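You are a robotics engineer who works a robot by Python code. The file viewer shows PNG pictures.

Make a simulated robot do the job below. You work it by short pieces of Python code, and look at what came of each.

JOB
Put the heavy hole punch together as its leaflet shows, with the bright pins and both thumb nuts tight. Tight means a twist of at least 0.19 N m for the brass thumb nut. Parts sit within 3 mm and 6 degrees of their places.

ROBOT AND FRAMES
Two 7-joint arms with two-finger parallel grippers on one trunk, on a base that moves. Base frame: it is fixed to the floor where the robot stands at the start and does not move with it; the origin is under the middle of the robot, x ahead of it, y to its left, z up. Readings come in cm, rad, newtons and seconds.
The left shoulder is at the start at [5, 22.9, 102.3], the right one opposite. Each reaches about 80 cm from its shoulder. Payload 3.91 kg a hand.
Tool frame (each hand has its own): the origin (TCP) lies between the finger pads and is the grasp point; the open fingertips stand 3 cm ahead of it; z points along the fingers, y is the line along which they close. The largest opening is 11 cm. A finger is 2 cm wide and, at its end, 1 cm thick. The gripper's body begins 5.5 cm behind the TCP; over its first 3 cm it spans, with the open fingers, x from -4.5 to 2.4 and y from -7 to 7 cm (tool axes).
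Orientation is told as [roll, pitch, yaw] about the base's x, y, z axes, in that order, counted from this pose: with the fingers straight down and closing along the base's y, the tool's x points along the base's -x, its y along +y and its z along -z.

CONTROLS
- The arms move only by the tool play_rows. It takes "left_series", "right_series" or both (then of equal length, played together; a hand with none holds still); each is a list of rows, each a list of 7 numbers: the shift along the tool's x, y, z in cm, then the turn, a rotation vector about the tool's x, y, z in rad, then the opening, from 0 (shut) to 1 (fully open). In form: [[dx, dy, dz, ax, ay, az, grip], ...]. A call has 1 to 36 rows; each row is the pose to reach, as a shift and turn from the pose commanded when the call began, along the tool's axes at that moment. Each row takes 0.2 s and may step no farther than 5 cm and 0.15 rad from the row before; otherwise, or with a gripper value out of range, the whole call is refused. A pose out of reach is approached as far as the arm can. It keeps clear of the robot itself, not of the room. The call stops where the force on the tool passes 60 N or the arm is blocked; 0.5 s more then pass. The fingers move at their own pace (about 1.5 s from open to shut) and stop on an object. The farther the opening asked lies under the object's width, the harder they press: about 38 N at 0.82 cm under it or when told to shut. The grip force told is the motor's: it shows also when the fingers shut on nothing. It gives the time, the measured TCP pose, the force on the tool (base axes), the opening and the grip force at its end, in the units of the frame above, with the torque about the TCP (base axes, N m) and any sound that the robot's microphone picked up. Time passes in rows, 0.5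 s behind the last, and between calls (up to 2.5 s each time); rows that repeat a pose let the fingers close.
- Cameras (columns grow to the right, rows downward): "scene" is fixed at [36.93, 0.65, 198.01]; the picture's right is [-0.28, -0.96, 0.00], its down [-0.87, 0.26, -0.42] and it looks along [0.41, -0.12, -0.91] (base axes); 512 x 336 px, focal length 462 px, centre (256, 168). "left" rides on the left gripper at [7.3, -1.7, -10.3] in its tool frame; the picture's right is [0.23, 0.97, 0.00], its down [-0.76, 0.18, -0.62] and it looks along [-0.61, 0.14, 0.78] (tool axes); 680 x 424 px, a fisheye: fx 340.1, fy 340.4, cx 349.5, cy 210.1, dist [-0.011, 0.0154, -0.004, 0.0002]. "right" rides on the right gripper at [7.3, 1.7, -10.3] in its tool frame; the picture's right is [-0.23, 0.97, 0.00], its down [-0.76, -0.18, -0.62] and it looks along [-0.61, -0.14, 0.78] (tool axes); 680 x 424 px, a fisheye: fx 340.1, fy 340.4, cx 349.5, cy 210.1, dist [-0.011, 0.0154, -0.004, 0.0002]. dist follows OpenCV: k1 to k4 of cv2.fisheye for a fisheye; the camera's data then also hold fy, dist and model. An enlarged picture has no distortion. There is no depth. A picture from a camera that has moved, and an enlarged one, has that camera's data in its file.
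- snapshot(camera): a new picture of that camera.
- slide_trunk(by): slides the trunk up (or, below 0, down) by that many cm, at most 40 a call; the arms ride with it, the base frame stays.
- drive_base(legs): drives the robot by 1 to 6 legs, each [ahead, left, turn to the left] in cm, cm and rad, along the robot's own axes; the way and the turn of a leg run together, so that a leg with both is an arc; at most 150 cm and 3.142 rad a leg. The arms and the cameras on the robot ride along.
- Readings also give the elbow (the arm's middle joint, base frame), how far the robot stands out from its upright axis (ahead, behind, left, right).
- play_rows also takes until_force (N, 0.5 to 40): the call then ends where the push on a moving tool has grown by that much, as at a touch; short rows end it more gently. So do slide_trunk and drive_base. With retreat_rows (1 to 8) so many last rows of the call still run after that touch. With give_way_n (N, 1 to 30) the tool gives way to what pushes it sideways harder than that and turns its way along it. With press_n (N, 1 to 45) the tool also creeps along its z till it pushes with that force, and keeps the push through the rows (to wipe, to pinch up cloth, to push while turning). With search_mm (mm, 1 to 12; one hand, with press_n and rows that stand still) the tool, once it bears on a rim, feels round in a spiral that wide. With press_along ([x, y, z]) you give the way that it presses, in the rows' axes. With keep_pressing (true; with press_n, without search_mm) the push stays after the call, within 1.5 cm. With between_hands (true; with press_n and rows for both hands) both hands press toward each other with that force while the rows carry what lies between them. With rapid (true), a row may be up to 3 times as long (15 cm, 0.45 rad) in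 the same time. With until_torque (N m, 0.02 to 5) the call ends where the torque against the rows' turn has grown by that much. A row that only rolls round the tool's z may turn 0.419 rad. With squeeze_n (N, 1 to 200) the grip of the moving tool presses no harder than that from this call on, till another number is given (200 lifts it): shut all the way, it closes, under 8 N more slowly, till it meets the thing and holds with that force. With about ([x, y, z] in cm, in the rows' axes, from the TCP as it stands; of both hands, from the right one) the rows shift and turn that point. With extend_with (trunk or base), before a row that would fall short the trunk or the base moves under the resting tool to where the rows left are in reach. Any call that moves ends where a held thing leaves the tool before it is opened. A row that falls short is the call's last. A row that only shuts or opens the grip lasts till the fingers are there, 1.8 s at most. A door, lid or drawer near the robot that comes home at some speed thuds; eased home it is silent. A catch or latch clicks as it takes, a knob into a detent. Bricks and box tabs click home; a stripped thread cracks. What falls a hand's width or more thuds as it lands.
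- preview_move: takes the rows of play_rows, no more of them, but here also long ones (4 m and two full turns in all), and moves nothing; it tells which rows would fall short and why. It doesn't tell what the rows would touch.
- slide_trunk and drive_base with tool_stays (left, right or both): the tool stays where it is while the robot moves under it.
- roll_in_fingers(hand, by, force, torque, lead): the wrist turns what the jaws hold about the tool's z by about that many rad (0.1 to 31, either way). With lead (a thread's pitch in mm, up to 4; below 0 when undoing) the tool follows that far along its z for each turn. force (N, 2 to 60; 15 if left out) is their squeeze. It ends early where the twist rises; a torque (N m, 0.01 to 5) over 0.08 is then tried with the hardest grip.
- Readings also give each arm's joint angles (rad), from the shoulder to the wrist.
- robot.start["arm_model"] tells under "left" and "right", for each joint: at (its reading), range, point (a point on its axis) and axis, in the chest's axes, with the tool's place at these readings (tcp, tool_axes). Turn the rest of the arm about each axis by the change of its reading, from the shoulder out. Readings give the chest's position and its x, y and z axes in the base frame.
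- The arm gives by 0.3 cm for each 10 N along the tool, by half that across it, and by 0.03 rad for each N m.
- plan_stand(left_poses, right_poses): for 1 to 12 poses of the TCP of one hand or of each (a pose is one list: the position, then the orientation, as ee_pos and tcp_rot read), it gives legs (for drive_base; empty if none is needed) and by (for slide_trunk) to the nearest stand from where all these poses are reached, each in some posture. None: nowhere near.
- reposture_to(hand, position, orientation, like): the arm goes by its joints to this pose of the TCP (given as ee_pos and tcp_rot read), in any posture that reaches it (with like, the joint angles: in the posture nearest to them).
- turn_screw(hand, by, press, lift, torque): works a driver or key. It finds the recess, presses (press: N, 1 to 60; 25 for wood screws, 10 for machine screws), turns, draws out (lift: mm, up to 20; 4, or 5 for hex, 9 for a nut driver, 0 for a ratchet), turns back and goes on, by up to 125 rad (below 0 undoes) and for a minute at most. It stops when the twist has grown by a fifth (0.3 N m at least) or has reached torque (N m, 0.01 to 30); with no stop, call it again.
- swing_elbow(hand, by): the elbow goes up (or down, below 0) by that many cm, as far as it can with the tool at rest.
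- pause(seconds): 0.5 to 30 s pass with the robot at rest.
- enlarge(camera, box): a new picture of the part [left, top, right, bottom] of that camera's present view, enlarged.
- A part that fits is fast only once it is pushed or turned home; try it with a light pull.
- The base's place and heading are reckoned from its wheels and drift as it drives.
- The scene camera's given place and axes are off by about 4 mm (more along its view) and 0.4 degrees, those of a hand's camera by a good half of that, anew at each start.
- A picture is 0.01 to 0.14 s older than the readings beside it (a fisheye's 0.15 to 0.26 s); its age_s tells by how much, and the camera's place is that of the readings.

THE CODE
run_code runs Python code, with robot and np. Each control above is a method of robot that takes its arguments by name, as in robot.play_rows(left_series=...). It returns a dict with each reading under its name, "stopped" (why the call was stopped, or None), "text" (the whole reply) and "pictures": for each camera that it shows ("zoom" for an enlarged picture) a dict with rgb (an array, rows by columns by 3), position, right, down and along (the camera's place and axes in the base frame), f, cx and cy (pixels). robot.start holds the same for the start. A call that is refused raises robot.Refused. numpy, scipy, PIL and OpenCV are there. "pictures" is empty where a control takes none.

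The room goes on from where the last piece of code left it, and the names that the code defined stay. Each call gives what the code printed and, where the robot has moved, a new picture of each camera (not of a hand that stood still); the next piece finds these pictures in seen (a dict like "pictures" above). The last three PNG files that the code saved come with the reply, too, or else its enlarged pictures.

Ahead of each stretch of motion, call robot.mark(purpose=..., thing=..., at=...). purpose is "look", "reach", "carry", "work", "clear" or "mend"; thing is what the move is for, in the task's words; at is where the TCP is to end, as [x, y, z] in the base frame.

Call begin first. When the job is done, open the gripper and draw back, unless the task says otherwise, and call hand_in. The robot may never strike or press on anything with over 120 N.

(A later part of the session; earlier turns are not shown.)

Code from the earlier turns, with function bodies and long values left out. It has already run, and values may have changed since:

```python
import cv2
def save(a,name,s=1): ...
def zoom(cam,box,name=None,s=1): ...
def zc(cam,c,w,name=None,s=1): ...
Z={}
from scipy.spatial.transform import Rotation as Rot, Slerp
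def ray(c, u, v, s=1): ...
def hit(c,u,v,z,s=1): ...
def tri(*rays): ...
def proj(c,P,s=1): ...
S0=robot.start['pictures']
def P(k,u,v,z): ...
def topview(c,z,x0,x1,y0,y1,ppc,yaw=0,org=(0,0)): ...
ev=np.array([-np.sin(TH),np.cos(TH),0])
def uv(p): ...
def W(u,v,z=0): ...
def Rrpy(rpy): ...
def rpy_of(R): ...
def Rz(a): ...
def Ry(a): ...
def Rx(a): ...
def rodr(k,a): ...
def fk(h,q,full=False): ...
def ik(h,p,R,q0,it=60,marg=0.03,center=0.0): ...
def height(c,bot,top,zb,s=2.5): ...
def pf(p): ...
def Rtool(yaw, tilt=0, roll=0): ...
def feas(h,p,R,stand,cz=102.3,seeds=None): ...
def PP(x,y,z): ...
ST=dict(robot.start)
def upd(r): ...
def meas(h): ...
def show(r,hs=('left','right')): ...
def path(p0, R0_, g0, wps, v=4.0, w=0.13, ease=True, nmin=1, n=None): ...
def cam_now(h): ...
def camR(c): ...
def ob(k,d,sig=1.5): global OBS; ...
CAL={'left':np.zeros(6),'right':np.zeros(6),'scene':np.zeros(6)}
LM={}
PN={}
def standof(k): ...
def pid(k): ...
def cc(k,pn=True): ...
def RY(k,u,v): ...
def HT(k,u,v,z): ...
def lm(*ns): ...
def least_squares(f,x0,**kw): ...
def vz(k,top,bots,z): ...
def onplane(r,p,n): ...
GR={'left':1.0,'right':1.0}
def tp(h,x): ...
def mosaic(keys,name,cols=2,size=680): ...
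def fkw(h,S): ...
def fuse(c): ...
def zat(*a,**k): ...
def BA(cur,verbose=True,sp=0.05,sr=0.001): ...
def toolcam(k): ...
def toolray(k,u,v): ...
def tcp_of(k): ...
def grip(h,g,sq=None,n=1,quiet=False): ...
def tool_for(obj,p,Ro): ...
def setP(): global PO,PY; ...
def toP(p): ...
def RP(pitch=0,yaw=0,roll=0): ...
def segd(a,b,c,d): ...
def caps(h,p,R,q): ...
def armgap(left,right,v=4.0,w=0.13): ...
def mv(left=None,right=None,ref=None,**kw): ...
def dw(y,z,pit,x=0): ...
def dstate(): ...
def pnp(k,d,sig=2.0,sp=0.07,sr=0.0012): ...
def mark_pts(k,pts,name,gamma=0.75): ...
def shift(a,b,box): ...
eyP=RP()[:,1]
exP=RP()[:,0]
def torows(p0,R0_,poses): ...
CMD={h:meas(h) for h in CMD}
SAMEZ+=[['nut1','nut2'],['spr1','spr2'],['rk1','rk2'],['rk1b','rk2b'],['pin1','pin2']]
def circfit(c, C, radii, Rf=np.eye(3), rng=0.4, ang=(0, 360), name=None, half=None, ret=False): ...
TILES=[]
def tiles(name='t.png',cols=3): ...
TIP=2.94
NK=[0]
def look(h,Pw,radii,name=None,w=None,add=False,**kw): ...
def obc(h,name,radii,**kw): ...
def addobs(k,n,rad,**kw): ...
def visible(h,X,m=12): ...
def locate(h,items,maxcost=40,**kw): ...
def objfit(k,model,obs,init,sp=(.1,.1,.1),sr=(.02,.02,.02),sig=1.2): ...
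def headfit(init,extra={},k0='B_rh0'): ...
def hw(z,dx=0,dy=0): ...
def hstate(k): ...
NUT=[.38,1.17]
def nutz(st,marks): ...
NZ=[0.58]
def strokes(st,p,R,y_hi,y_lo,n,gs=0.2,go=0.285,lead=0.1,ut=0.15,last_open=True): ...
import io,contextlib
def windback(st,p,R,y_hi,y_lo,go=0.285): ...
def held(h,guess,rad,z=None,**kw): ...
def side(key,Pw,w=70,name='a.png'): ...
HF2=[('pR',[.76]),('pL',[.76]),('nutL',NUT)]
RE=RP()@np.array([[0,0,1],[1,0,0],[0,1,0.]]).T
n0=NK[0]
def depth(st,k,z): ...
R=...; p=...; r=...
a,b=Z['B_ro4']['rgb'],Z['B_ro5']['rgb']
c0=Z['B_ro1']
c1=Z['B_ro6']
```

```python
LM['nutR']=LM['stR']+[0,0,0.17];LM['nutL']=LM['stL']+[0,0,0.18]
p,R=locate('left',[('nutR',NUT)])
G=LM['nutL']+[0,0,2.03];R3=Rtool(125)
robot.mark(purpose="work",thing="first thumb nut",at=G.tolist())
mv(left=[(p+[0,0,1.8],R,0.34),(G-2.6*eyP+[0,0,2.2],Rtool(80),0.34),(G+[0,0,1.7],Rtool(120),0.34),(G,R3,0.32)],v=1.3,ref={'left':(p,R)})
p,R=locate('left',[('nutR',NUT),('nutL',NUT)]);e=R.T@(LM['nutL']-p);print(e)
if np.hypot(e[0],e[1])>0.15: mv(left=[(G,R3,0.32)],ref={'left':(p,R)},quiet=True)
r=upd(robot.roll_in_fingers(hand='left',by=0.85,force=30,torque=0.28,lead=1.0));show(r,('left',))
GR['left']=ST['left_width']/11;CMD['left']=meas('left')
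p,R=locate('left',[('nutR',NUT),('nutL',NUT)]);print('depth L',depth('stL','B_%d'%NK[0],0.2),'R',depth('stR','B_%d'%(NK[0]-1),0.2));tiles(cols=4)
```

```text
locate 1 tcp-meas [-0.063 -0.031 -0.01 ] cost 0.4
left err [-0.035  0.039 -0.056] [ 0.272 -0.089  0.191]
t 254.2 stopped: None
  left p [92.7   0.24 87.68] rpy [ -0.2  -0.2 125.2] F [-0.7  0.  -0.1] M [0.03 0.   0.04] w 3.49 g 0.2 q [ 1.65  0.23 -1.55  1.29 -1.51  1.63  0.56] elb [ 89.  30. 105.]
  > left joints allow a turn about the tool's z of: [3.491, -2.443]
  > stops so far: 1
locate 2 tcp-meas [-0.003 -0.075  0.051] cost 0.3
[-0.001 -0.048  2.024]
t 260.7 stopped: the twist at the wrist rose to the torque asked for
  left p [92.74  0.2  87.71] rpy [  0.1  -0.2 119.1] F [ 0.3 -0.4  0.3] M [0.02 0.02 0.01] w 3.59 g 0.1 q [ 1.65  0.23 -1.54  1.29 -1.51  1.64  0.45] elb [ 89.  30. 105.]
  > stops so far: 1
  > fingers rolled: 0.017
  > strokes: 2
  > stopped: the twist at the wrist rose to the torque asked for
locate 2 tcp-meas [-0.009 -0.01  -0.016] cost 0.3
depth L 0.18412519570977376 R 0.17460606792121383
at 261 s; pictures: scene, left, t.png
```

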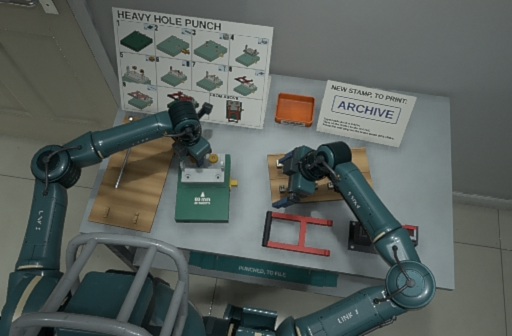

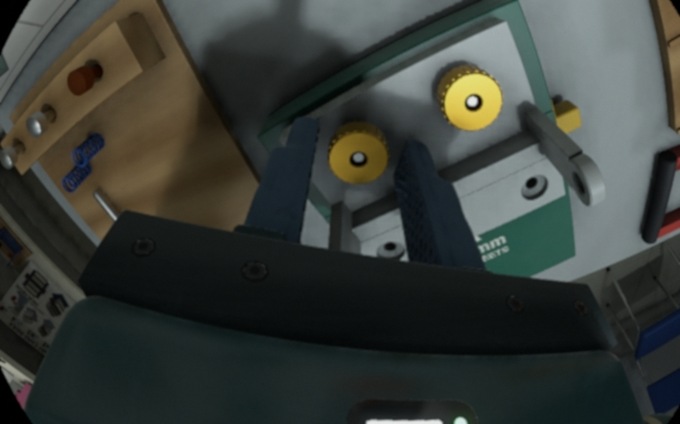

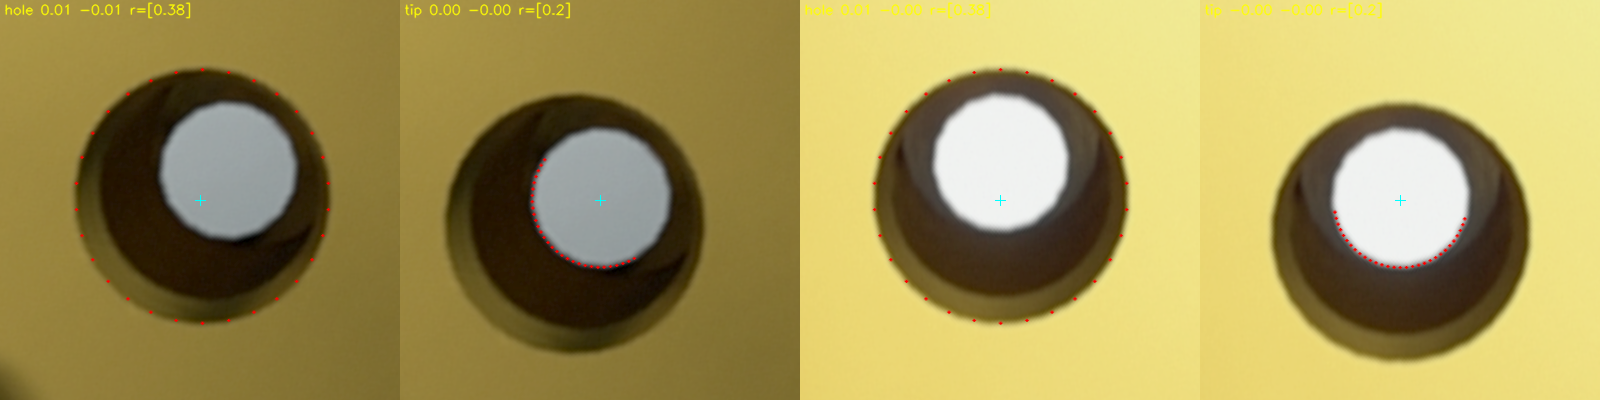

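```python
obc('left','nutL',NUT);obc('left','nutR',NUT);addobs('B_%d'%NK[0],'stR',[.2],rng=0.08);addobs('B_%d'%(NK[0]-1),'stL',[.2],rng=0.08);TILES.clear()
obc('left','pR',[.76]);LM['eyeRi']=PP(2.43,-4.9,5.9);obc('left','eyeRi',[.52],Rf=RE,rng=0.15)
look('left',LM['spr2'],[.44,.6],'spr2');look('left',LM['spr1'],[.44,.6],'spr1')
ob('B_ro5',{'nutR':(299,338)});SAMEZ.append(['nutL','nutR'])
BA('B',sp=0.09);setP()
for n in('pR','pL','eyeRo','eyeRi','nutL','nutR'): print(n,toP(LM[n]))
lm('spr1','spr2','pin1','pin2','rk1','rk2');print([uv(LM[n]) for n in('spr1','spr2','pin1','pin2','rk1','rk2')])
c=dict(S0['scene'],cam='scene',s=2.5);c=cc(c)
b1=hit(c,304,277,80.2,2.5);b2=hit(c,657,322,80.2,2.5);t1=onplane(ray(c,280,17,2.5),b1,ev);t2=onplane(ray(c,683,68,2.5),b2,ev);print(uv(b1),uv(b2),uv(t1),t1[2],uv(t2),t2[2])
tiles(cols=4)
```

```text
left [-0.316  0.225  0.487] [-0.138 -0.246  0.073] sd [0.02 0.04 0.06] [0.07 0.06 0.05]
right [ 0.174 -0.003 -0.137] [0.079 0.017 0.052] sd [0.03 0.04 0.06] [0.08 0.08 0.07]
scene [-0.12   0.022  0.315] [-0.516  0.373 -0.316] sd [0.21 0.24 0.13] [0.11 0.11 0.2 ]
stands {'B': array([0., 0., 0.]), '0': array([0.892, 0.409, 0.003]), 'A': array([0.788, 0.889, 0.   ])} pad [0.976 0.083 2.903] cost 161.7 dof 384 2
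PO [86.621 -0.678 83.061] PY -16.757309093701934
pR [ 0.016 -4.048  2.555]
pL [-0.027  3.949  2.548]
eyeRo [ 2.447 -5.591  5.899]
eyeRi [ 2.538 -4.882  5.989]
nutL [5.61  2.619 2.671]
nutR [ 5.61  -2.583  2.671]
  spr1 [105.468  15.172  83.182] ± [0.046 0.048 0.08 ]
  spr2 [105.086  12.188  83.18 ] ± [0.045 0.046 0.079]
  pin1 [110.043  14.513  85.199] ± [0.073 0.068 0.126]
  pin2 [107.754  10.057  85.199] ± [0.064 0.067 0.125]
  rk1 [109.889  17.362  83.456] ± [0.049 0.051 0.078]
  rk2 [103.011   4.127  83.457] ± [0.043 0.043 0.075]
[array([88.97 , 58.634]), array([89.895, 55.771]), array([93.391, 59.985]), array([93.217, 54.979]), array([92.038, 62.498]), array([91.45 , 47.594])]
[98.06  65.223] [98.6   23.042] [113.499  65.223] 106.2921500213966 [112.246  23.042] 107.68829720978141
at 261 s; pictures: t.png
```

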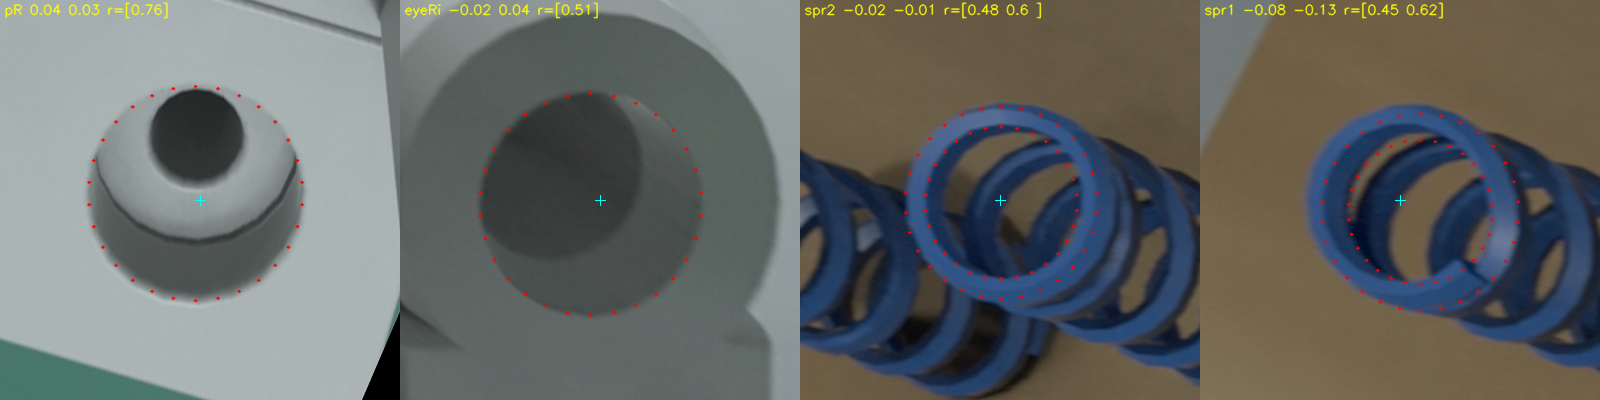

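```python
p,R=tcp_of('B_%d'%NK[0]);R4=Rtool(135);G=LM['spr1']+[0,0,TIP-1.15]
robot.mark(purpose="reach",thing="first spring",at=G.tolist())
wl=[(p+[0,0,2.0],R,0.32),(p+[3,2.5,3.8],Rtool(123),0.27),(G+[-2.0,-1.5,5.0],Rtool(133),0.2),(G+[0,0,1.7],R4,0.2)]
mv(left=wl,v=2.8,ref={'left':(p,R)})
SPR=[.47,.61]
look('left',LM['spr1'],SPR,'spr1',rng=0.25);look('left',LM['spr2'],SPR,'spr2',rng=0.25);tiles()
zat('left',LM['spr1']+[1.5,-1,0],260,'B_s1');mark_pts('B_s1',[LM[n] for n in('rk1','rk2','spr1','spr2','pin1','pin2','rk1b','rodA')],'a.png')
```

```text
left err [ 0.042  0.178 -0.142] [-0.081  0.162 -0.068]
t 263.4 stopped: None
  left p [105.51  15.35  86.53] rpy [  0.2  -0.1 134.9] F [-0.1  0.7  0.3] M [-0.04  0.03 -0.01] w 2.29 g 0.1 q [ 1.62  0.6  -1.54  1.25 -1.55  1.63  0.32] elb [ 90.  41. 104.]
  > left joints allow a turn about the tool's z of: [3.316, -2.618]
  > stops so far: 1
at 263 s; pictures: scene, left, t.png, a.png
```

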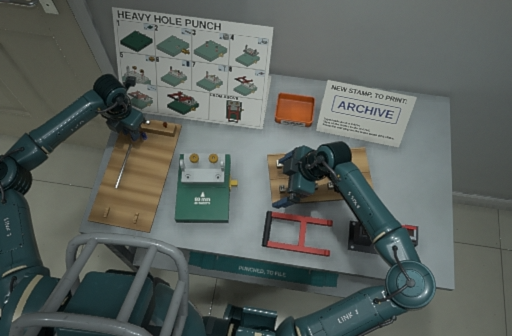

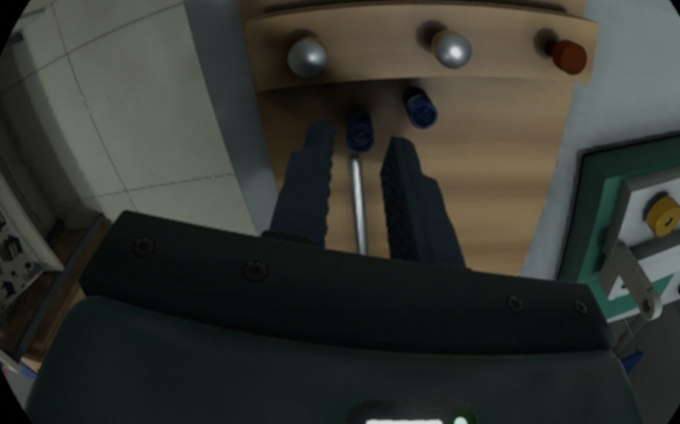

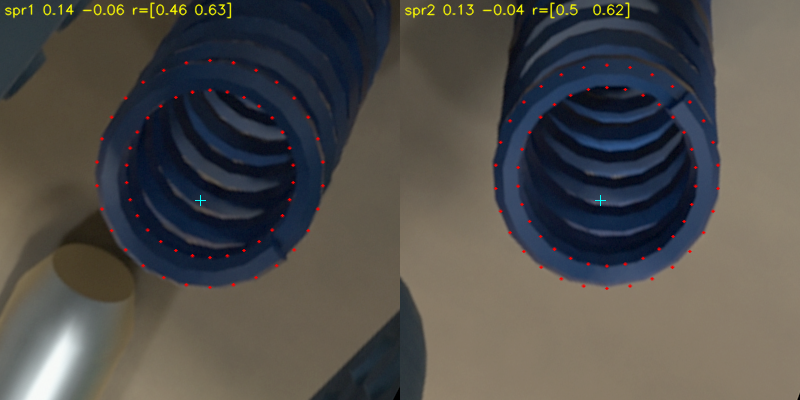

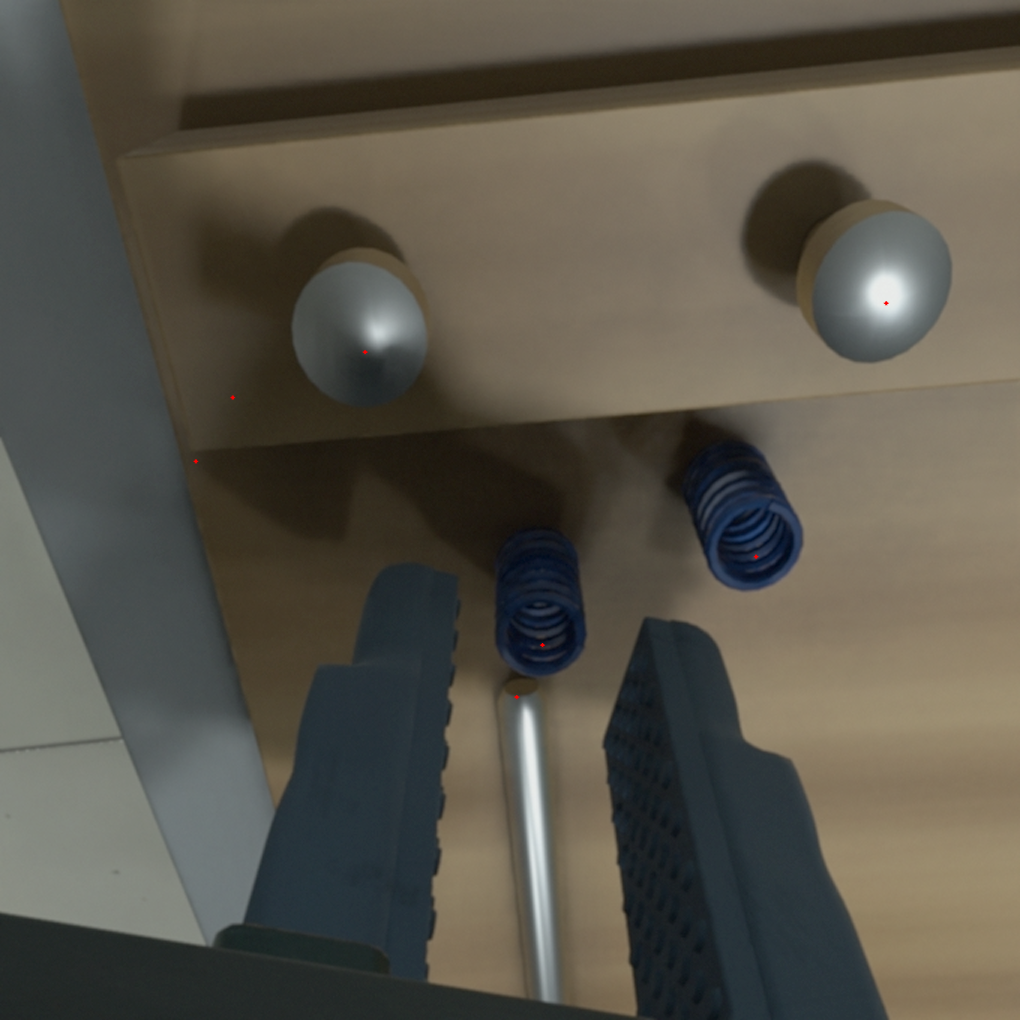

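```python
ob('B_s1',{'spr1':(541,637),'spr2':(754,546),'rk1':(194,452),'pin1':(360,334),'pin2':(883,287),'rodA':(520,686)},1.5)
obc('left','nutL',NUT);TILES.clear()
BA('B',sp=0.09,verbose=False);setP();lm('spr1','spr2','pin1','pin2','rodA','rk1b')
p,R=tcp_of('B_s1');R4=Rtool(122);G=LM['spr1']+[0,0,TIP-1.15];print(p-meas('left')[0],G-p)
mv(left=[(G+[0,0,1.2],Rtool(125),0.2),(G,R4,0.2)],v=0.7,ref={'left':(p,R)})
p,R=locate('left',[('spr1',SPR),('spr2',SPR),('pin2',[.7]),('nutL',NUT)],keep=True,rng=0.25);e=R.T@(LM['spr1']-p);print(e)
if np.hypot(e[0],e[1])<0.2:
    grip('left',0,10)
    sT=held('left',[0,0,e[2]],SPR,rng=0.25);print(sT)
tiles(cols=5)
side('B_ro7',LM['spr1']-[0,0,1],50)
```

```text
PO [86.625 -0.68  83.055] PY -16.76579461758251
  spr1 [105.475  15.173  83.169] ± [0.04  0.041 0.074]
  spr2 [105.108  12.189  83.163] ± [0.038 0.039 0.073]
  pin1 [110.099  14.514  85.136] ± [0.042 0.044 0.085]
  pin2 [107.782  10.051  85.138] ± [0.041 0.042 0.084]
  rodA [103.994  16.409  81.167] ± [0.054 0.049 0.11 ]
  rk1b [109.94   17.401  80.895] ± [0.05  0.05  0.092]
[-0.079 -0.033  0.043] [ 0.045 -0.144 -1.615]
left err [-0.055 -0.003  0.011] [-0.023 -0.286  0.556]
t 264.5 stopped: None
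  left p [105.42  15.17  84.97] rpy [ -0.2   0.2 122.6] F [ 0.3 -0.4 -0.3] M [ 0.02 -0.02  0.01] w 2.29 g 0.0 q [ 1.59  0.6  -1.55  1.25 -1.57  1.6   0.11] elb [ 90.  41. 103.]
  > left joints allow a turn about the tool's z of: [2.967, -2.793]
  > stops so far: 1
locate 3 tcp-meas [ 0.053 -0.055  0.21 ] cost 12.9
[-0.054 -0.024  2.012]
t 265.9 stopped: None
  left p [105.42  15.16  84.95] rpy [ -0.2   0.2 122.6] F [-0.2 -0.4 -0.2] M [0.01 0.01 0.05] w 1.18 g 13.6 q [ 1.59  0.6  -1.55  1.25 -1.57  1.6   0.11] elb [ 90.  41. 103.]
  > left joints allow a turn about the tool's z of: [2.967, -2.793]
  > stops so far: 1
[ 0.1   -0.027  2.012]
at 266 s; pictures: scene, left, t.png, a.png
```

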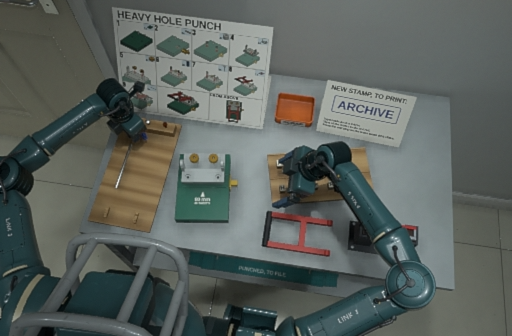

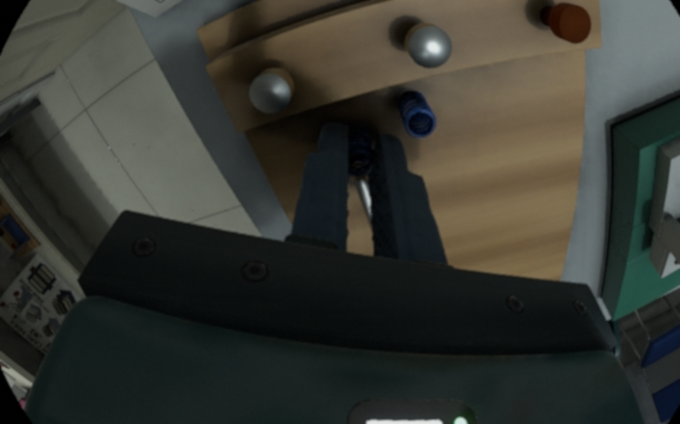

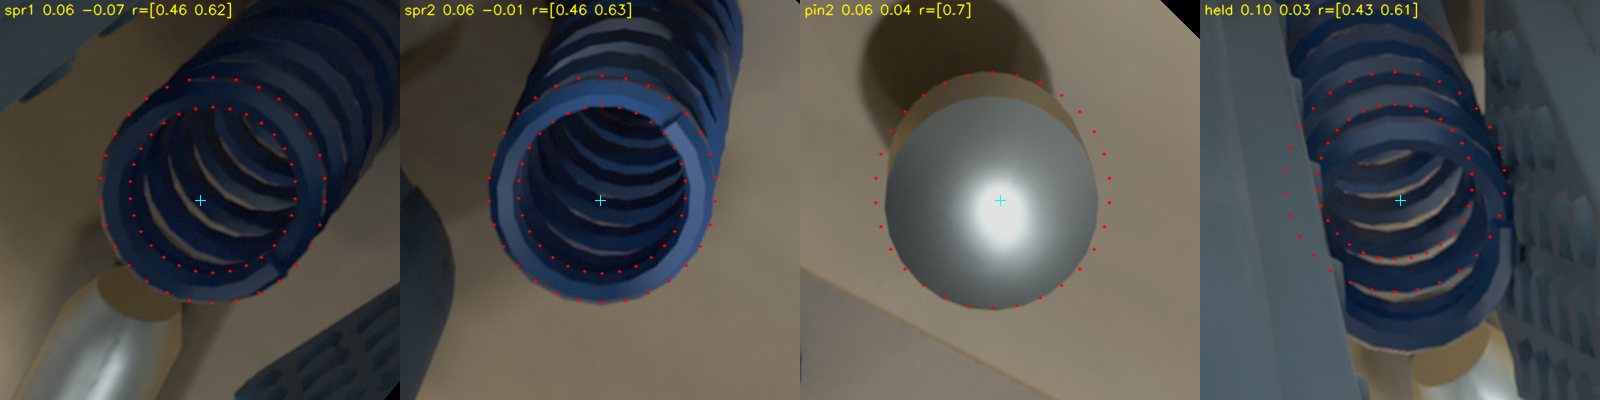

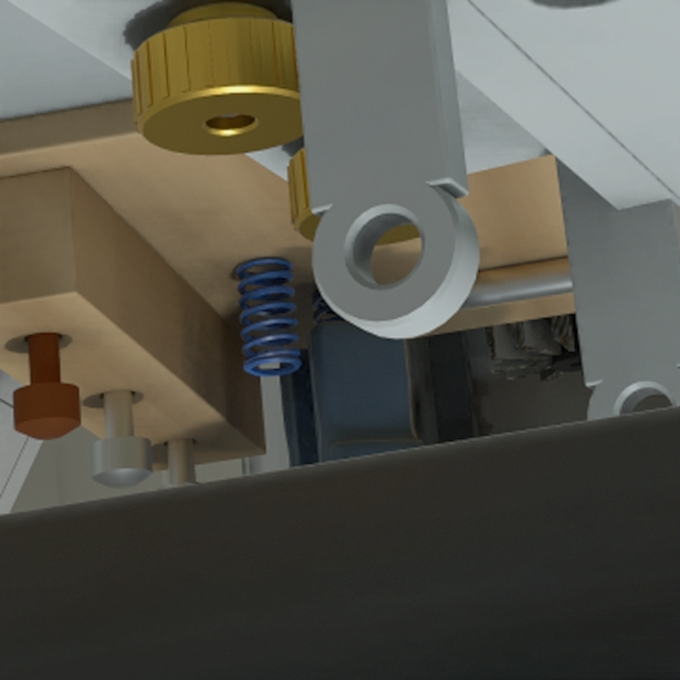

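```python
R5=Rtool(135);SL=2.27;sB_=np.array([0.0,0,1.9+SL])
tgt=LM['pR']-R5@sB_
robot.mark(purpose="carry",thing="first spring",at=(tgt-[0,0,0.4]).tolist())
wl=[(p+[0,0,3.0],R4,0),(PP(9,13,11.5),Rtool(128),0),(PP(2.0,2.0,12.3),R5,0),(tgt-0.5*exP+0.6*eyP+[0,0,3.5],R5,0),(tgt+[0,0,0.6],R5,0)]
armgap(wl,None)
mv(left=wl,v=2.8,ref={'left':(p,R)})
zat('left',tp('left',[0.5,0,3]),200,'B_s2');mark_pts('B_s2',[LM[n] for n in('nutL','nutR','pR','pL','HfR','sF','sB')],'a.png',0.55)
side('B_ro8',LM['pR']+[0,0,1.5],60,'b.png')
```

```text
gap [33. 33. 30. 27. 24. 20. 17. 14. 10.  7.  6.] q {'left': array([ 1.7 ,  0.07, -1.52,  1.3 , -1.46,  1.66,  0.9 ]), 'right': array([ 2.11,  0.99, -2.07,  1.72, -0.85,  1.2 ,  2.1 ])}
left err [-0.052  0.08  -0.341] [-0.04   0.041 -0.183]
t 269.5 stopped: None
  left p [85.42 -4.48 90.04] rpy [  0.1   0.  134.8] F [-0.2  0.4 -0.4] M [0.01 0.01 0.01] w 1.18 g 13.2 q [ 1.7   0.07 -1.54  1.3  -1.45  1.65  0.9 ] elb [ 87.  25. 107.]
  > left joints allow a turn about the tool's z of: [3.84, -2.094]
  > stops so far: 1
at 270 s; pictures: scene, left, a.png, b.png
```

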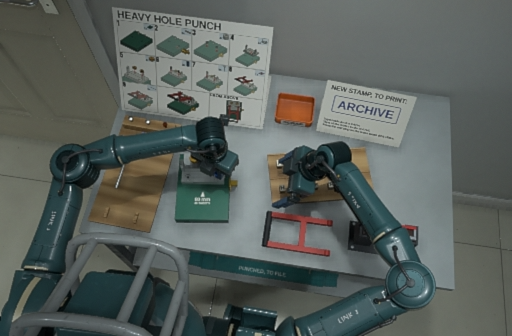

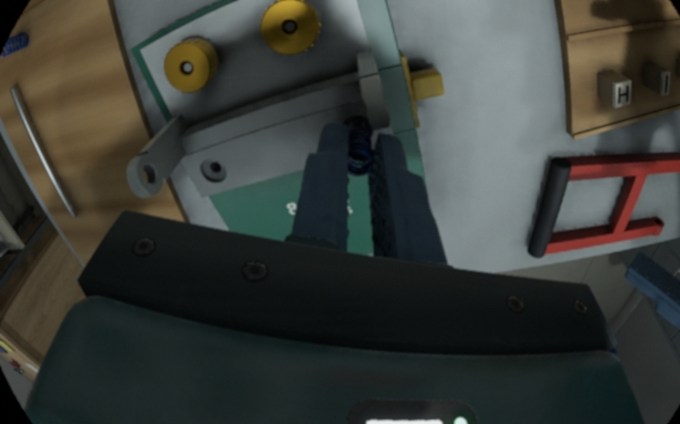

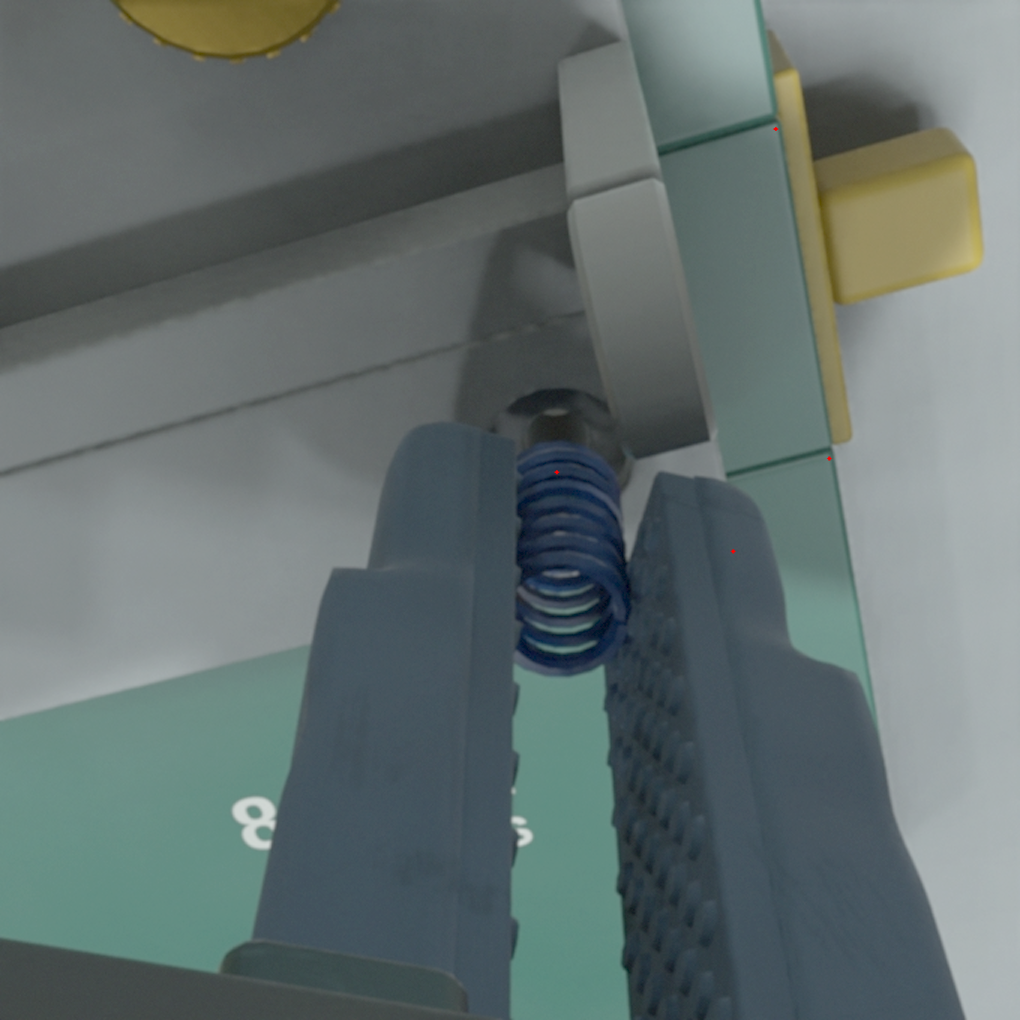

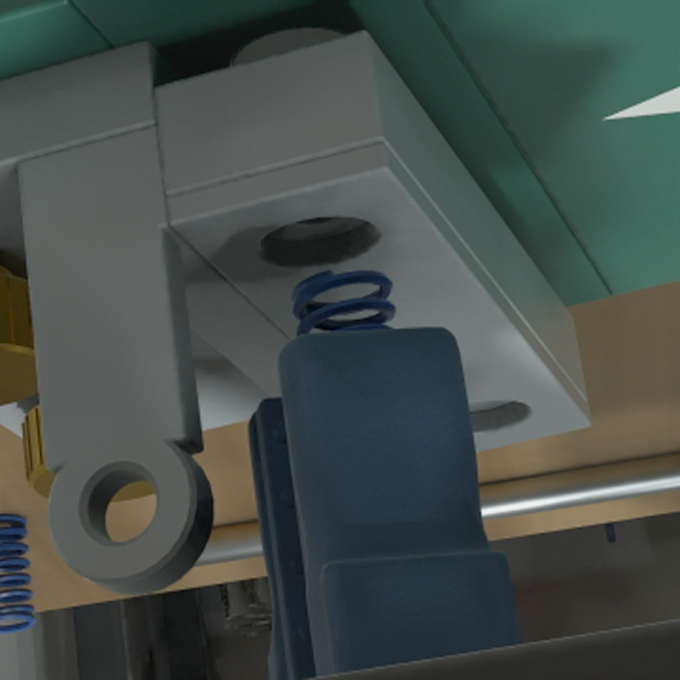

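```python
HF3=[('nutL',NUT),('nutR',NUT),('pL',[.76])]
p,R=locate('left',HF3)
def ring(c,ax,r,n=40):
    a=np.cross(ax,[1,0,0.3]);a/=np.linalg.norm(a);b=np.cross(ax,a);t=np.linspace(0,2*np.pi,n,endpoint=False);return c+r*(np.outer(np.cos(t),a)+np.outer(np.sin(t),b))
def overlay(k,pts,ctr,half=110,gamma=0.55):
    c=cc(k);u,v=proj(c,ctr)[0];S=400/(2*half);M=np.array([[S,0,-(u-half)*S+0.5*S-0.5],[0,S,-(v-half)*S+0.5*S-0.5]])
    im=cv2.warpAffine(c['rgb'],M,(400,400),flags=cv2.INTER_CUBIC);im=np.clip(255*(im/255.)**gamma,0,255).astype(np.uint8)
    for q in (proj(c,pts)-[u-half,v-half])*S: cv2.circle(im,(int(round((q[0]-.5)*8)),int(round((q[1]-.5)*8))),8,(255,0,0),-1,cv2.LINE_AA,3)
    TILES.append(im)
print('pocket in right cam',proj(cc('B_ro8'),LM['pR']))
sb,e=tri(RY('B_s2',567,494),RY('B_ro8',342,288));print(e,'bottom-pocket',sb-LM['pR'],'tool',R.T@(sb-p))
st_=HT('B_s2',568,621,sb[2]+2.2);print('top',R.T@(st_-p),'lean deg',np.degrees((st_-sb)[:2]/2.2))
ax=(st_-sb)/np.linalg.norm(st_-sb);pts=np.vstack([ring(sb,ax,.61),ring(st_,ax,.61),ring(LM['pR'],np.array([0,0,1.]),.74)])
overlay('B_s2',pts,(sb+st_)/2,120);overlay('B_ro8',pts,sb,110);tiles()
```

```text
locate 3 tcp-meas [-0.033 -0.011  0.165] cost 5.6
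pocket in right cam [[312.745 238.285]]
[0.114 0.114] bottom-pocket [-0.169  0.057  0.675] tool [-0.049  0.064  3.919]
top [-0.053  0.044  1.719] lean deg [0.339 0.469]
at 270 s; pictures: t.png
```

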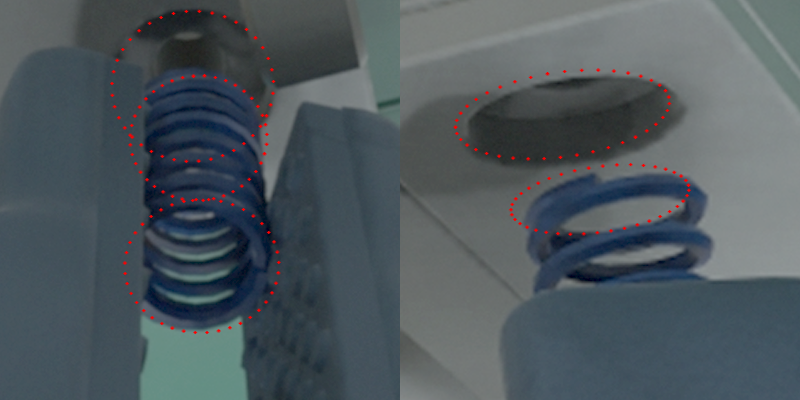

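```python
pnp('B_ro8',{'pR':(320,241),'HfR':(387,167),'eyeRo':(120,502),'HfL':(591,427)},sig=1.5,sp=0.1)
RFIX=cc('B_ro8')
def rfix(k):
    # the right camera stands still: reuse its fitted pose
    c=Z[k];Rc=camR(c);d=np.r_[Rc.T@(RFIX['position']-c['position']),Rot.from_matrix(Rc.T@camR(RFIX)).as_rotvec()];PN[pid(k)]=d-CAL['right']
sb,e=tri(RY('B_s2',567,494),RY('B_ro8',342,288));print(e,'bottom-pocket',sb-LM['pR'],'tool',R.T@(sb-p))
st_=HT('B_s2',568,621,sb[2]+2.2);print('top',R.T@(st_-p),'lean deg',np.degrees((st_-sb)[:2]/2.2))
ax=(st_-sb)/np.linalg.norm(st_-sb);pts=np.vstack([ring(sb,ax,.61),ring(st_,ax,.61),ring(LM['pR'],np.array([0,0,1.]),.74)])
overlay('B_s2',pts,(sb+st_)/2,120);overlay('B_ro8',pts,sb,110);tiles()
```

```text
pnp B_ro8 [-0.081 -0.003 -0.082] [-1.  -1.2  0.7  0.5 -0.8  1.2  1.  -0.8]
[0.074 0.074] bottom-pocket [-0.138  0.031  0.668] tool [-0.008  0.061  3.926]
top [-0.057  0.045  1.726] lean deg [-0.554  1.208]
at 270 s; pictures: t.png
```

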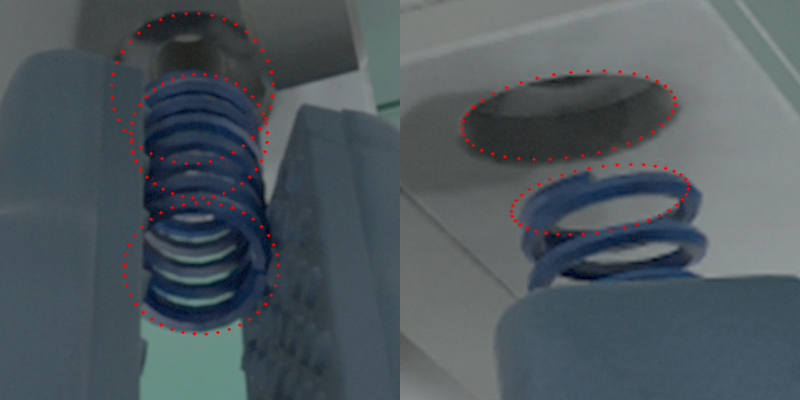

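```python
off=RP()@np.array([-0.18,0.0,0.66])
mv(left=[(p-off+[0,0,0.12],R,0)],v=0.2,ease=False,until_force=2,ref={'left':(p,R)},quiet=True);print(ST['left_ft_force'],ST['stopped'])
def springcheck(pk,marks,zb):
    p,R=locate('left',marks);zat('left',LM[pk]+[0,0,0.8],110,'B_sl');zat('right',LM[pk]+[0,0,0.5],50,'B_sr');rfix('B_sr');up=np.array([0,0,1.])
    pts=np.vstack([ring(LM[pk]+zb*up,up,.61),ring(LM[pk]+(zb+2.2)*up,up,.61),ring(LM[pk],up,.74)])
    overlay('B_sl',pts,LM[pk]+0.9*up,200);overlay('B_sr',pts,LM[pk]+0.5*up,130);return p,R
p,R=springcheck('pR',HF3,0.12);tiles()
```

```text
[0.5, 1.3, 0.7] None
locate 3 tcp-meas [-0.04  -0.13   0.084] cost 2.7
at 270 s; pictures: scene, left, t.png
```

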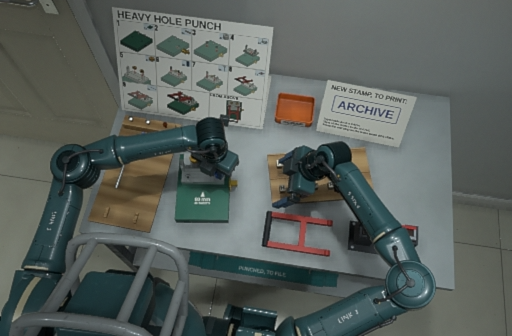

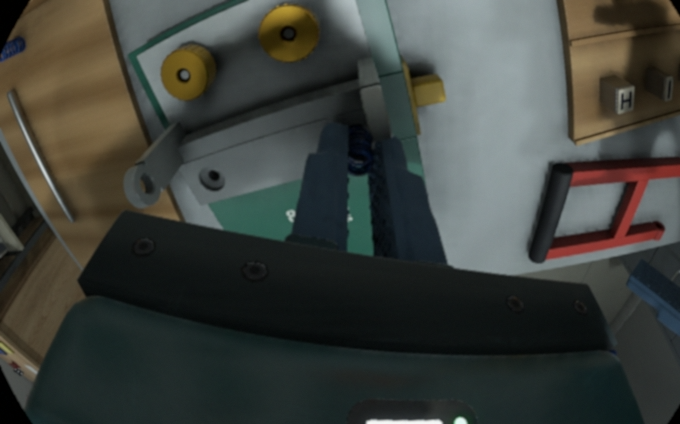

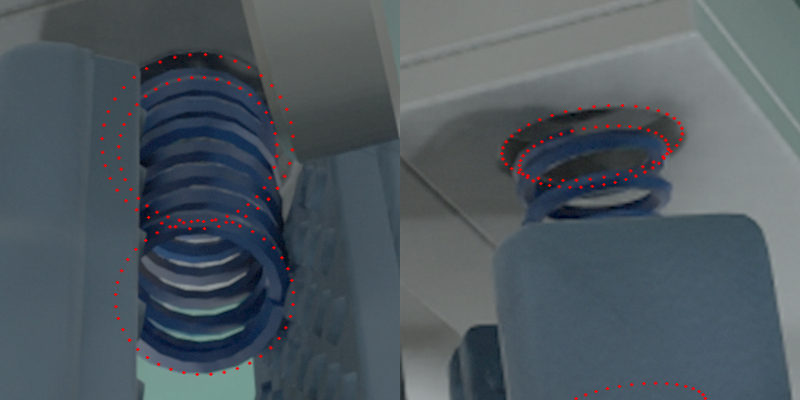

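```python
p1=p.copy()
mv(left=[(p+[-0.02,0.01,-0.53],R,0)],v=0.12,ease=False,until_force=2.5,ref={'left':(p,R)},quiet=True);print(ST['left_ft_force'],ST['stopped'])
p,R=springcheck('pR',HF3,-0.4);print(p-p1)
if p[2]-p1[2]<-0.38:
    robot.mark(purpose="clear",thing="first spring",at=(p+[0,0,3]).tolist())
    grip('left',0.19);springcheck('pR',HF3,-0.4)
tiles(cols=4)
```

```text
[-0.1, 0.1, 1.1] stopped in row 5 (left hand): the force on the tool changed by as much as was asked; the commanded pose now lies on the row's line, as far along as the tool got
locate 3 tcp-meas [ 0.044 -0.095 -0.104] cost 5.4
[-0.036  0.045 -0.408]
t 272.7 stopped: None
  left p [85.51 -4.47 89.47] rpy [  0.1   0.  134.8] F [ 0.5 -0.2  0.7] M [0.   0.02 0.01] w 2.06 g 0.0 q [ 1.69  0.07 -1.54  1.31 -1.46  1.64  0.9 ] elb [ 87.  25. 106.]
  > left joints allow a turn about the tool's z of: [3.84, -2.094]
  > stops so far: 1
locate 3 tcp-meas [ 0.042 -0.094 -0.115] cost 6.2
at 273 s; pictures: scene, left, t.png
```

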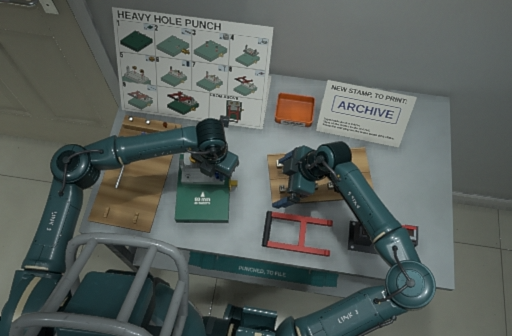

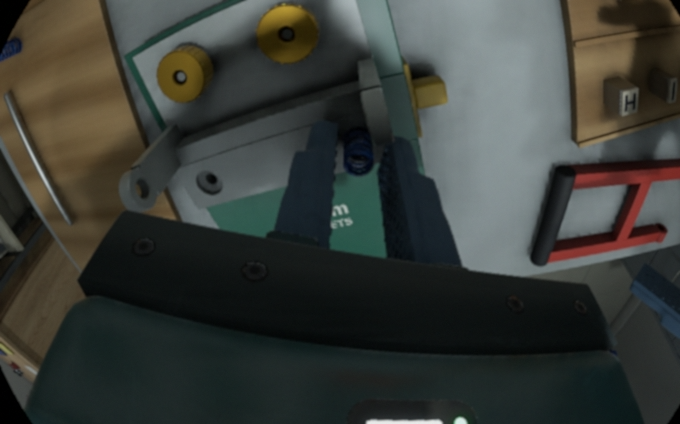

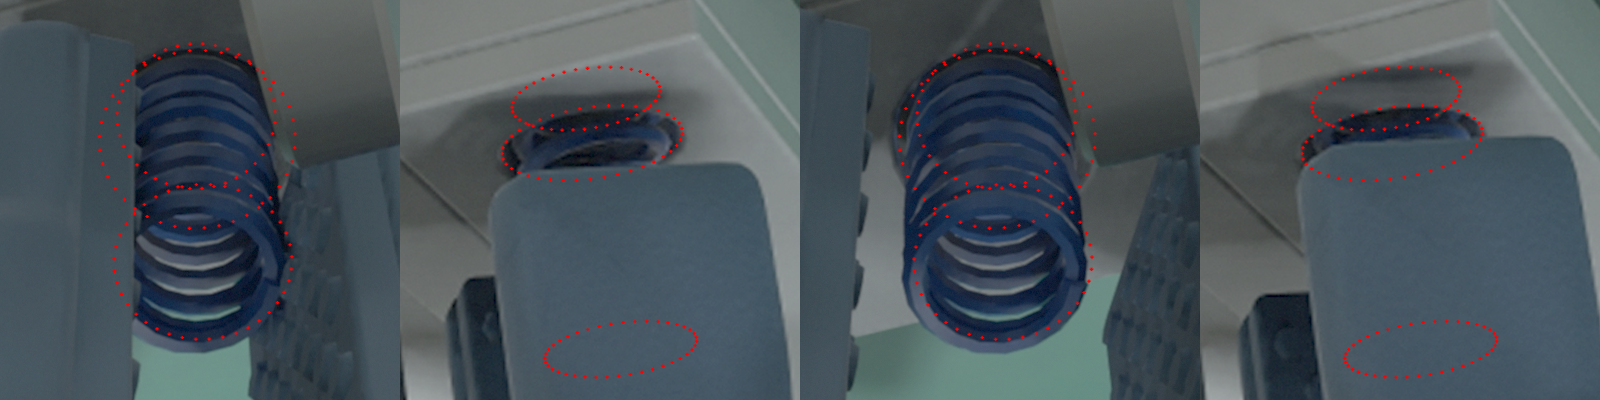

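```python
R4=Rtool(158);G=LM['spr2']+[0,0,TIP-1.15]
robot.mark(purpose="reach",thing="second spring",at=G.tolist())
wl=[(p+[0,0,2.2],R,0.19),(p+[0,0.3,4.2],R,0.19),(PP(4,3,12.0),Rtool(145),0.2),(G+[-1.5,-1.2,5.0],Rtool(156),0.22),(G+[0,0,1.7],R4,0.22)]
mv(left=wl,v=2.8,ref={'left':(p,R)})
TF=[('spr2',SPR),('pin1',[.7]),('pin2',[.7]),('nutL',NUT)]
p,R=locate('left',TF,keep=True,rng=0.3);print(R.T@(LM['spr2']-p))
zat('right',LM['pR']+[0,0,1],50,'B_sr');rfix('B_sr');up=np.array([0,0,1.])
overlay('B_sr',np.vstack([ring(LM['pR']+1.87*up,up,.61),ring(LM['pR'],up,.74)]),LM['pR']+1.0*up,160)
tiles(cols=5)
```

```text
left err [0.072 0.061 0.097] [0.128 0.319 0.194]
t 276.4 stopped: None
  left p [105.18  12.25  86.75] rpy [  0.   -0.3 158.2] F [-0.2  0.9 -0.8] M [-0.03  0.05  0.  ] w 2.36 g 0.0 q [ 1.64  0.5  -1.57  1.17 -1.53  1.63  0.74] elb [ 90.  38. 104.]
  > left joints allow a turn about the tool's z of: [3.665, -2.269]
  > stops so far: 1
locate 3 tcp-meas [-0.005 -0.116  0.029] cost 30.6
[-0.057 -0.025  3.617]
at 276 s; pictures: scene, left, t.png
```

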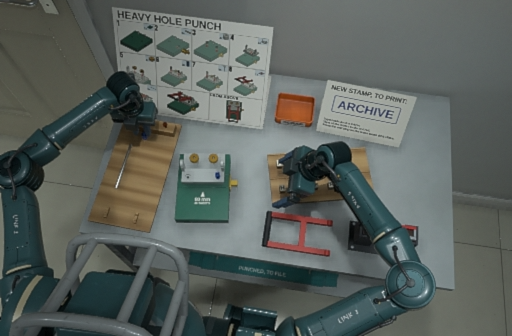

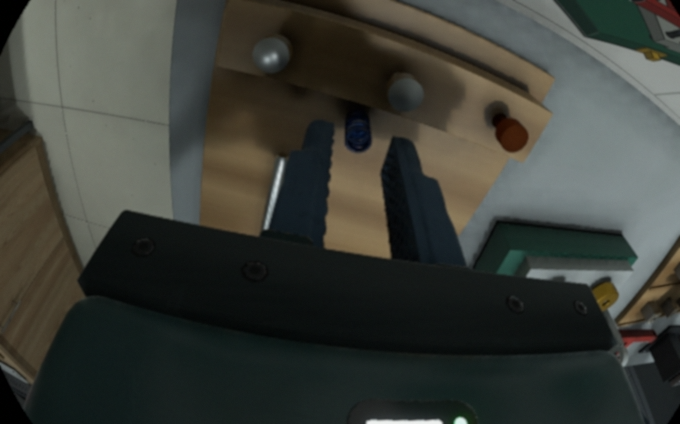

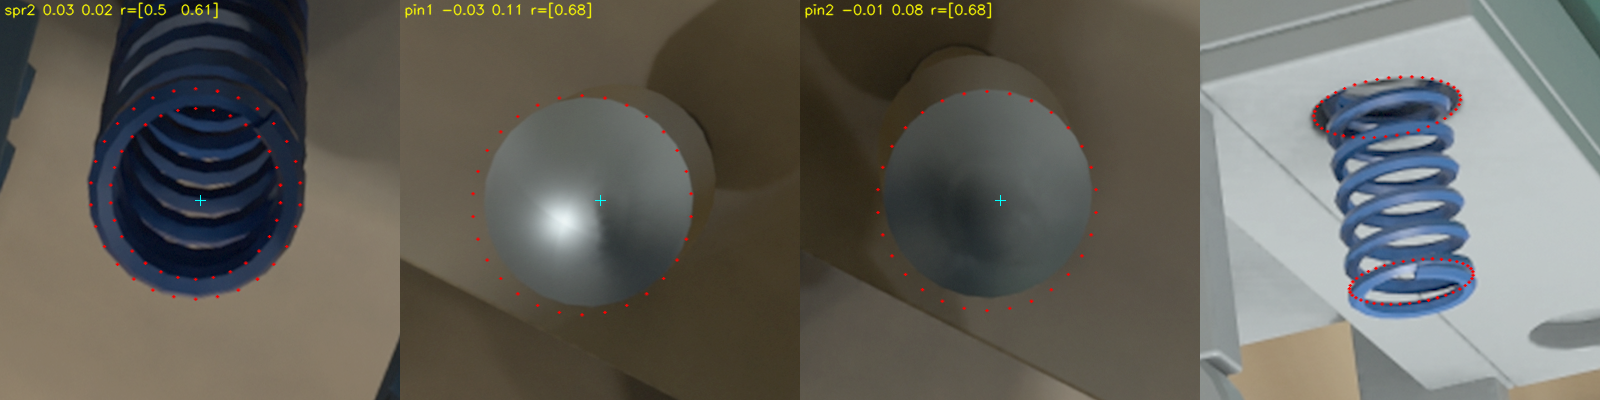

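```python
PINR=[.645];TF=[('spr2',SPR),('pin1',PINR),('pin2',PINR)]
p,R=locate('left',TF,rng=0.25)
mv(left=[(G+[0,0,1.0],R4,0.22),(G,R4,0.22)],v=0.7,ref={'left':(p,R)},quiet=True)
p,R=locate('left',TF,rng=0.25);e=R.T@(LM['spr2']-p);print(e)
assert np.hypot(e[0],e[1])<0.2
grip('left',0,10);assert 1.05<ST['left_width']<1.35
R5=Rtool(185);sB_=np.array([e[0],0.02,e[2]+SL]);tgt=LM['pL']-R5@sB_
robot.mark(purpose="carry",thing="second spring",at=(tgt-[0,0,0.35]).tolist())
wl=[(p+[0,0,3.0],R4,0),(PP(9,12,11.8),Rtool(168),0),(PP(2.0,5.5,12.3),Rtool(182),0),(tgt-0.2*exP+[0,0,3.5],R5,0),(tgt+[0,0,0.6],R5,0)]
mv(left=wl,v=2.8,ref={'left':(p,R)})
HF4=[('nutL',NUT),('nutR',NUT)]
p,R=locate('left',HF4);e=p+R@sB_-LM['pL'];print('bottom - seat',e)
mv(left=[(p-e+[0,0,0.12],R,0)],v=0.2,ease=False,until_force=2,ref={'left':(p,R)},quiet=True);print(ST['left_ft_force'],ST['stopped'])
p,R=springcheck('pL',HF4,0.12);print('bottom - seat',p+R@sB_-LM['pL']);tiles()
```

```text
locate 3 tcp-meas [-0.018 -0.102  0.084] cost 18.1
locate 3 tcp-meas [-0.118 -0.028  0.208] cost 5.2
[ 0.046 -0.003  1.805]
t 278.8 stopped: None
  left p [105.17  12.24  84.75] rpy [ -0.1   0.1 158.2] F [-0.8  0.3  0.1] M [0.01 0.   0.01] w 1.23 g 11.4 q [ 1.6   0.51 -1.58  1.18 -1.55  1.59  0.74] elb [ 90.  38. 103.]
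  > left joints allow a turn about the tool's z of: [3.665, -2.269]
  > stops so far: 1
left err [ 0.019  0.165 -0.388] [-0.209 -0.248 -0.383]
t 281.8 stopped: None
  left p [87.71  3.29 89.89] rpy [   0.2    0.2 -175.4] F [ 0.5  0.8 -1. ] M [ 0.01  0.   -0.03] w 1.23 g 11.0 q [ 1.72  0.34 -1.56  1.58 -1.43  1.63  1.78] elb [ 89.  33. 107.]
  > left joints allow a turn about the tool's z of: [4.712, -1.222]
  > stops so far: 1
locate 2 tcp-meas [-0.042 -0.117  0.117] cost 2.2
bottom - seat [-0.011  0.035  0.33 ]
[0.2, -0.3, 0.1] None
locate 2 tcp-meas [ 0.084 -0.057  0.099] cost 2.5
bottom - seat [0.009 0.108 0.161]
at 282 s; pictures: scene, left, t.png
```

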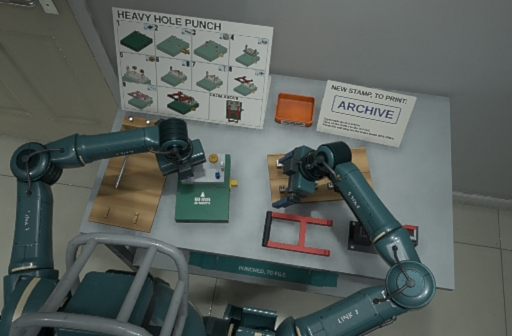

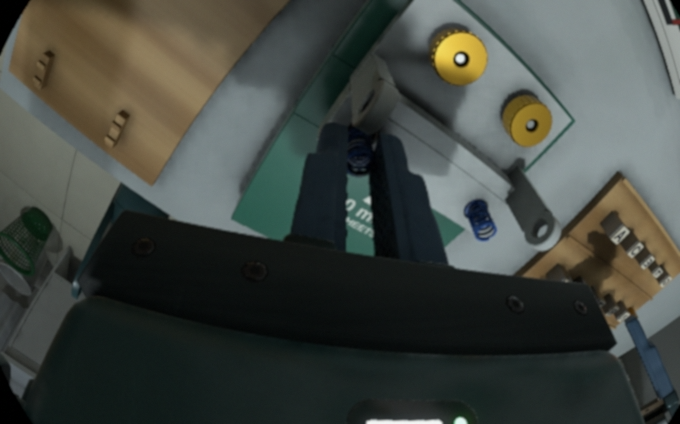

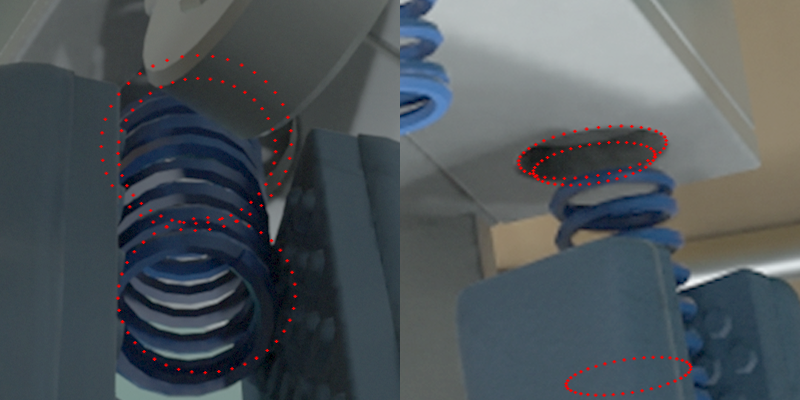

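```python
def oray(k,ctr,half,x,y):
    c=cc(k);u,v=proj(c,ctr)[0];S=400/(2*half);return ray(c,u-half+x/S,v-half+y/S)
o1,d1=oray('B_sl',LM['pL']+0.9*up,200,188,318);o2,d2=oray('B_sr',LM['pL']+0.5*up,130,213,190)
sb,e=tri((o1-2.2*up,d1),(o2,d2));print('by top ring',e,RP().T@(sb-LM['pL']))
sb2,e=tri(oray('B_sl',LM['pL']+0.9*up,200,181,171),(o2,d2));print('by bottom ring',e,RP().T@(sb2-LM['pL']))
off=(sb+sb2)/2-LM['pL'];sB_=R.T@((sb+sb2)/2-p);print(sB_)
mv(left=[(p-off+[0,0,0.1],R,0)],v=0.15,ease=False,until_force=2,ref={'left':(p,R)},quiet=True);print(ST['left_ft_force'],ST['stopped'])
p,R=springcheck('pL',HF4,0.1);print('bottom - seat',p+R@sB_-LM['pL']);tiles()
```

```text
by top ring [0.02 0.02] [-0.103  0.11   0.382]
by bottom ring [0.018 0.018] [-0.108  0.098  0.388]
[-0.032 -0.007  3.85 ]
[-0.3, 0.2, -1.4] None
locate 2 tcp-meas [-0.022 -0.065  0.06 ] cost 0.4
bottom - seat [0.051 0.005 0.196]
at 283 s; pictures: scene, t.png
```

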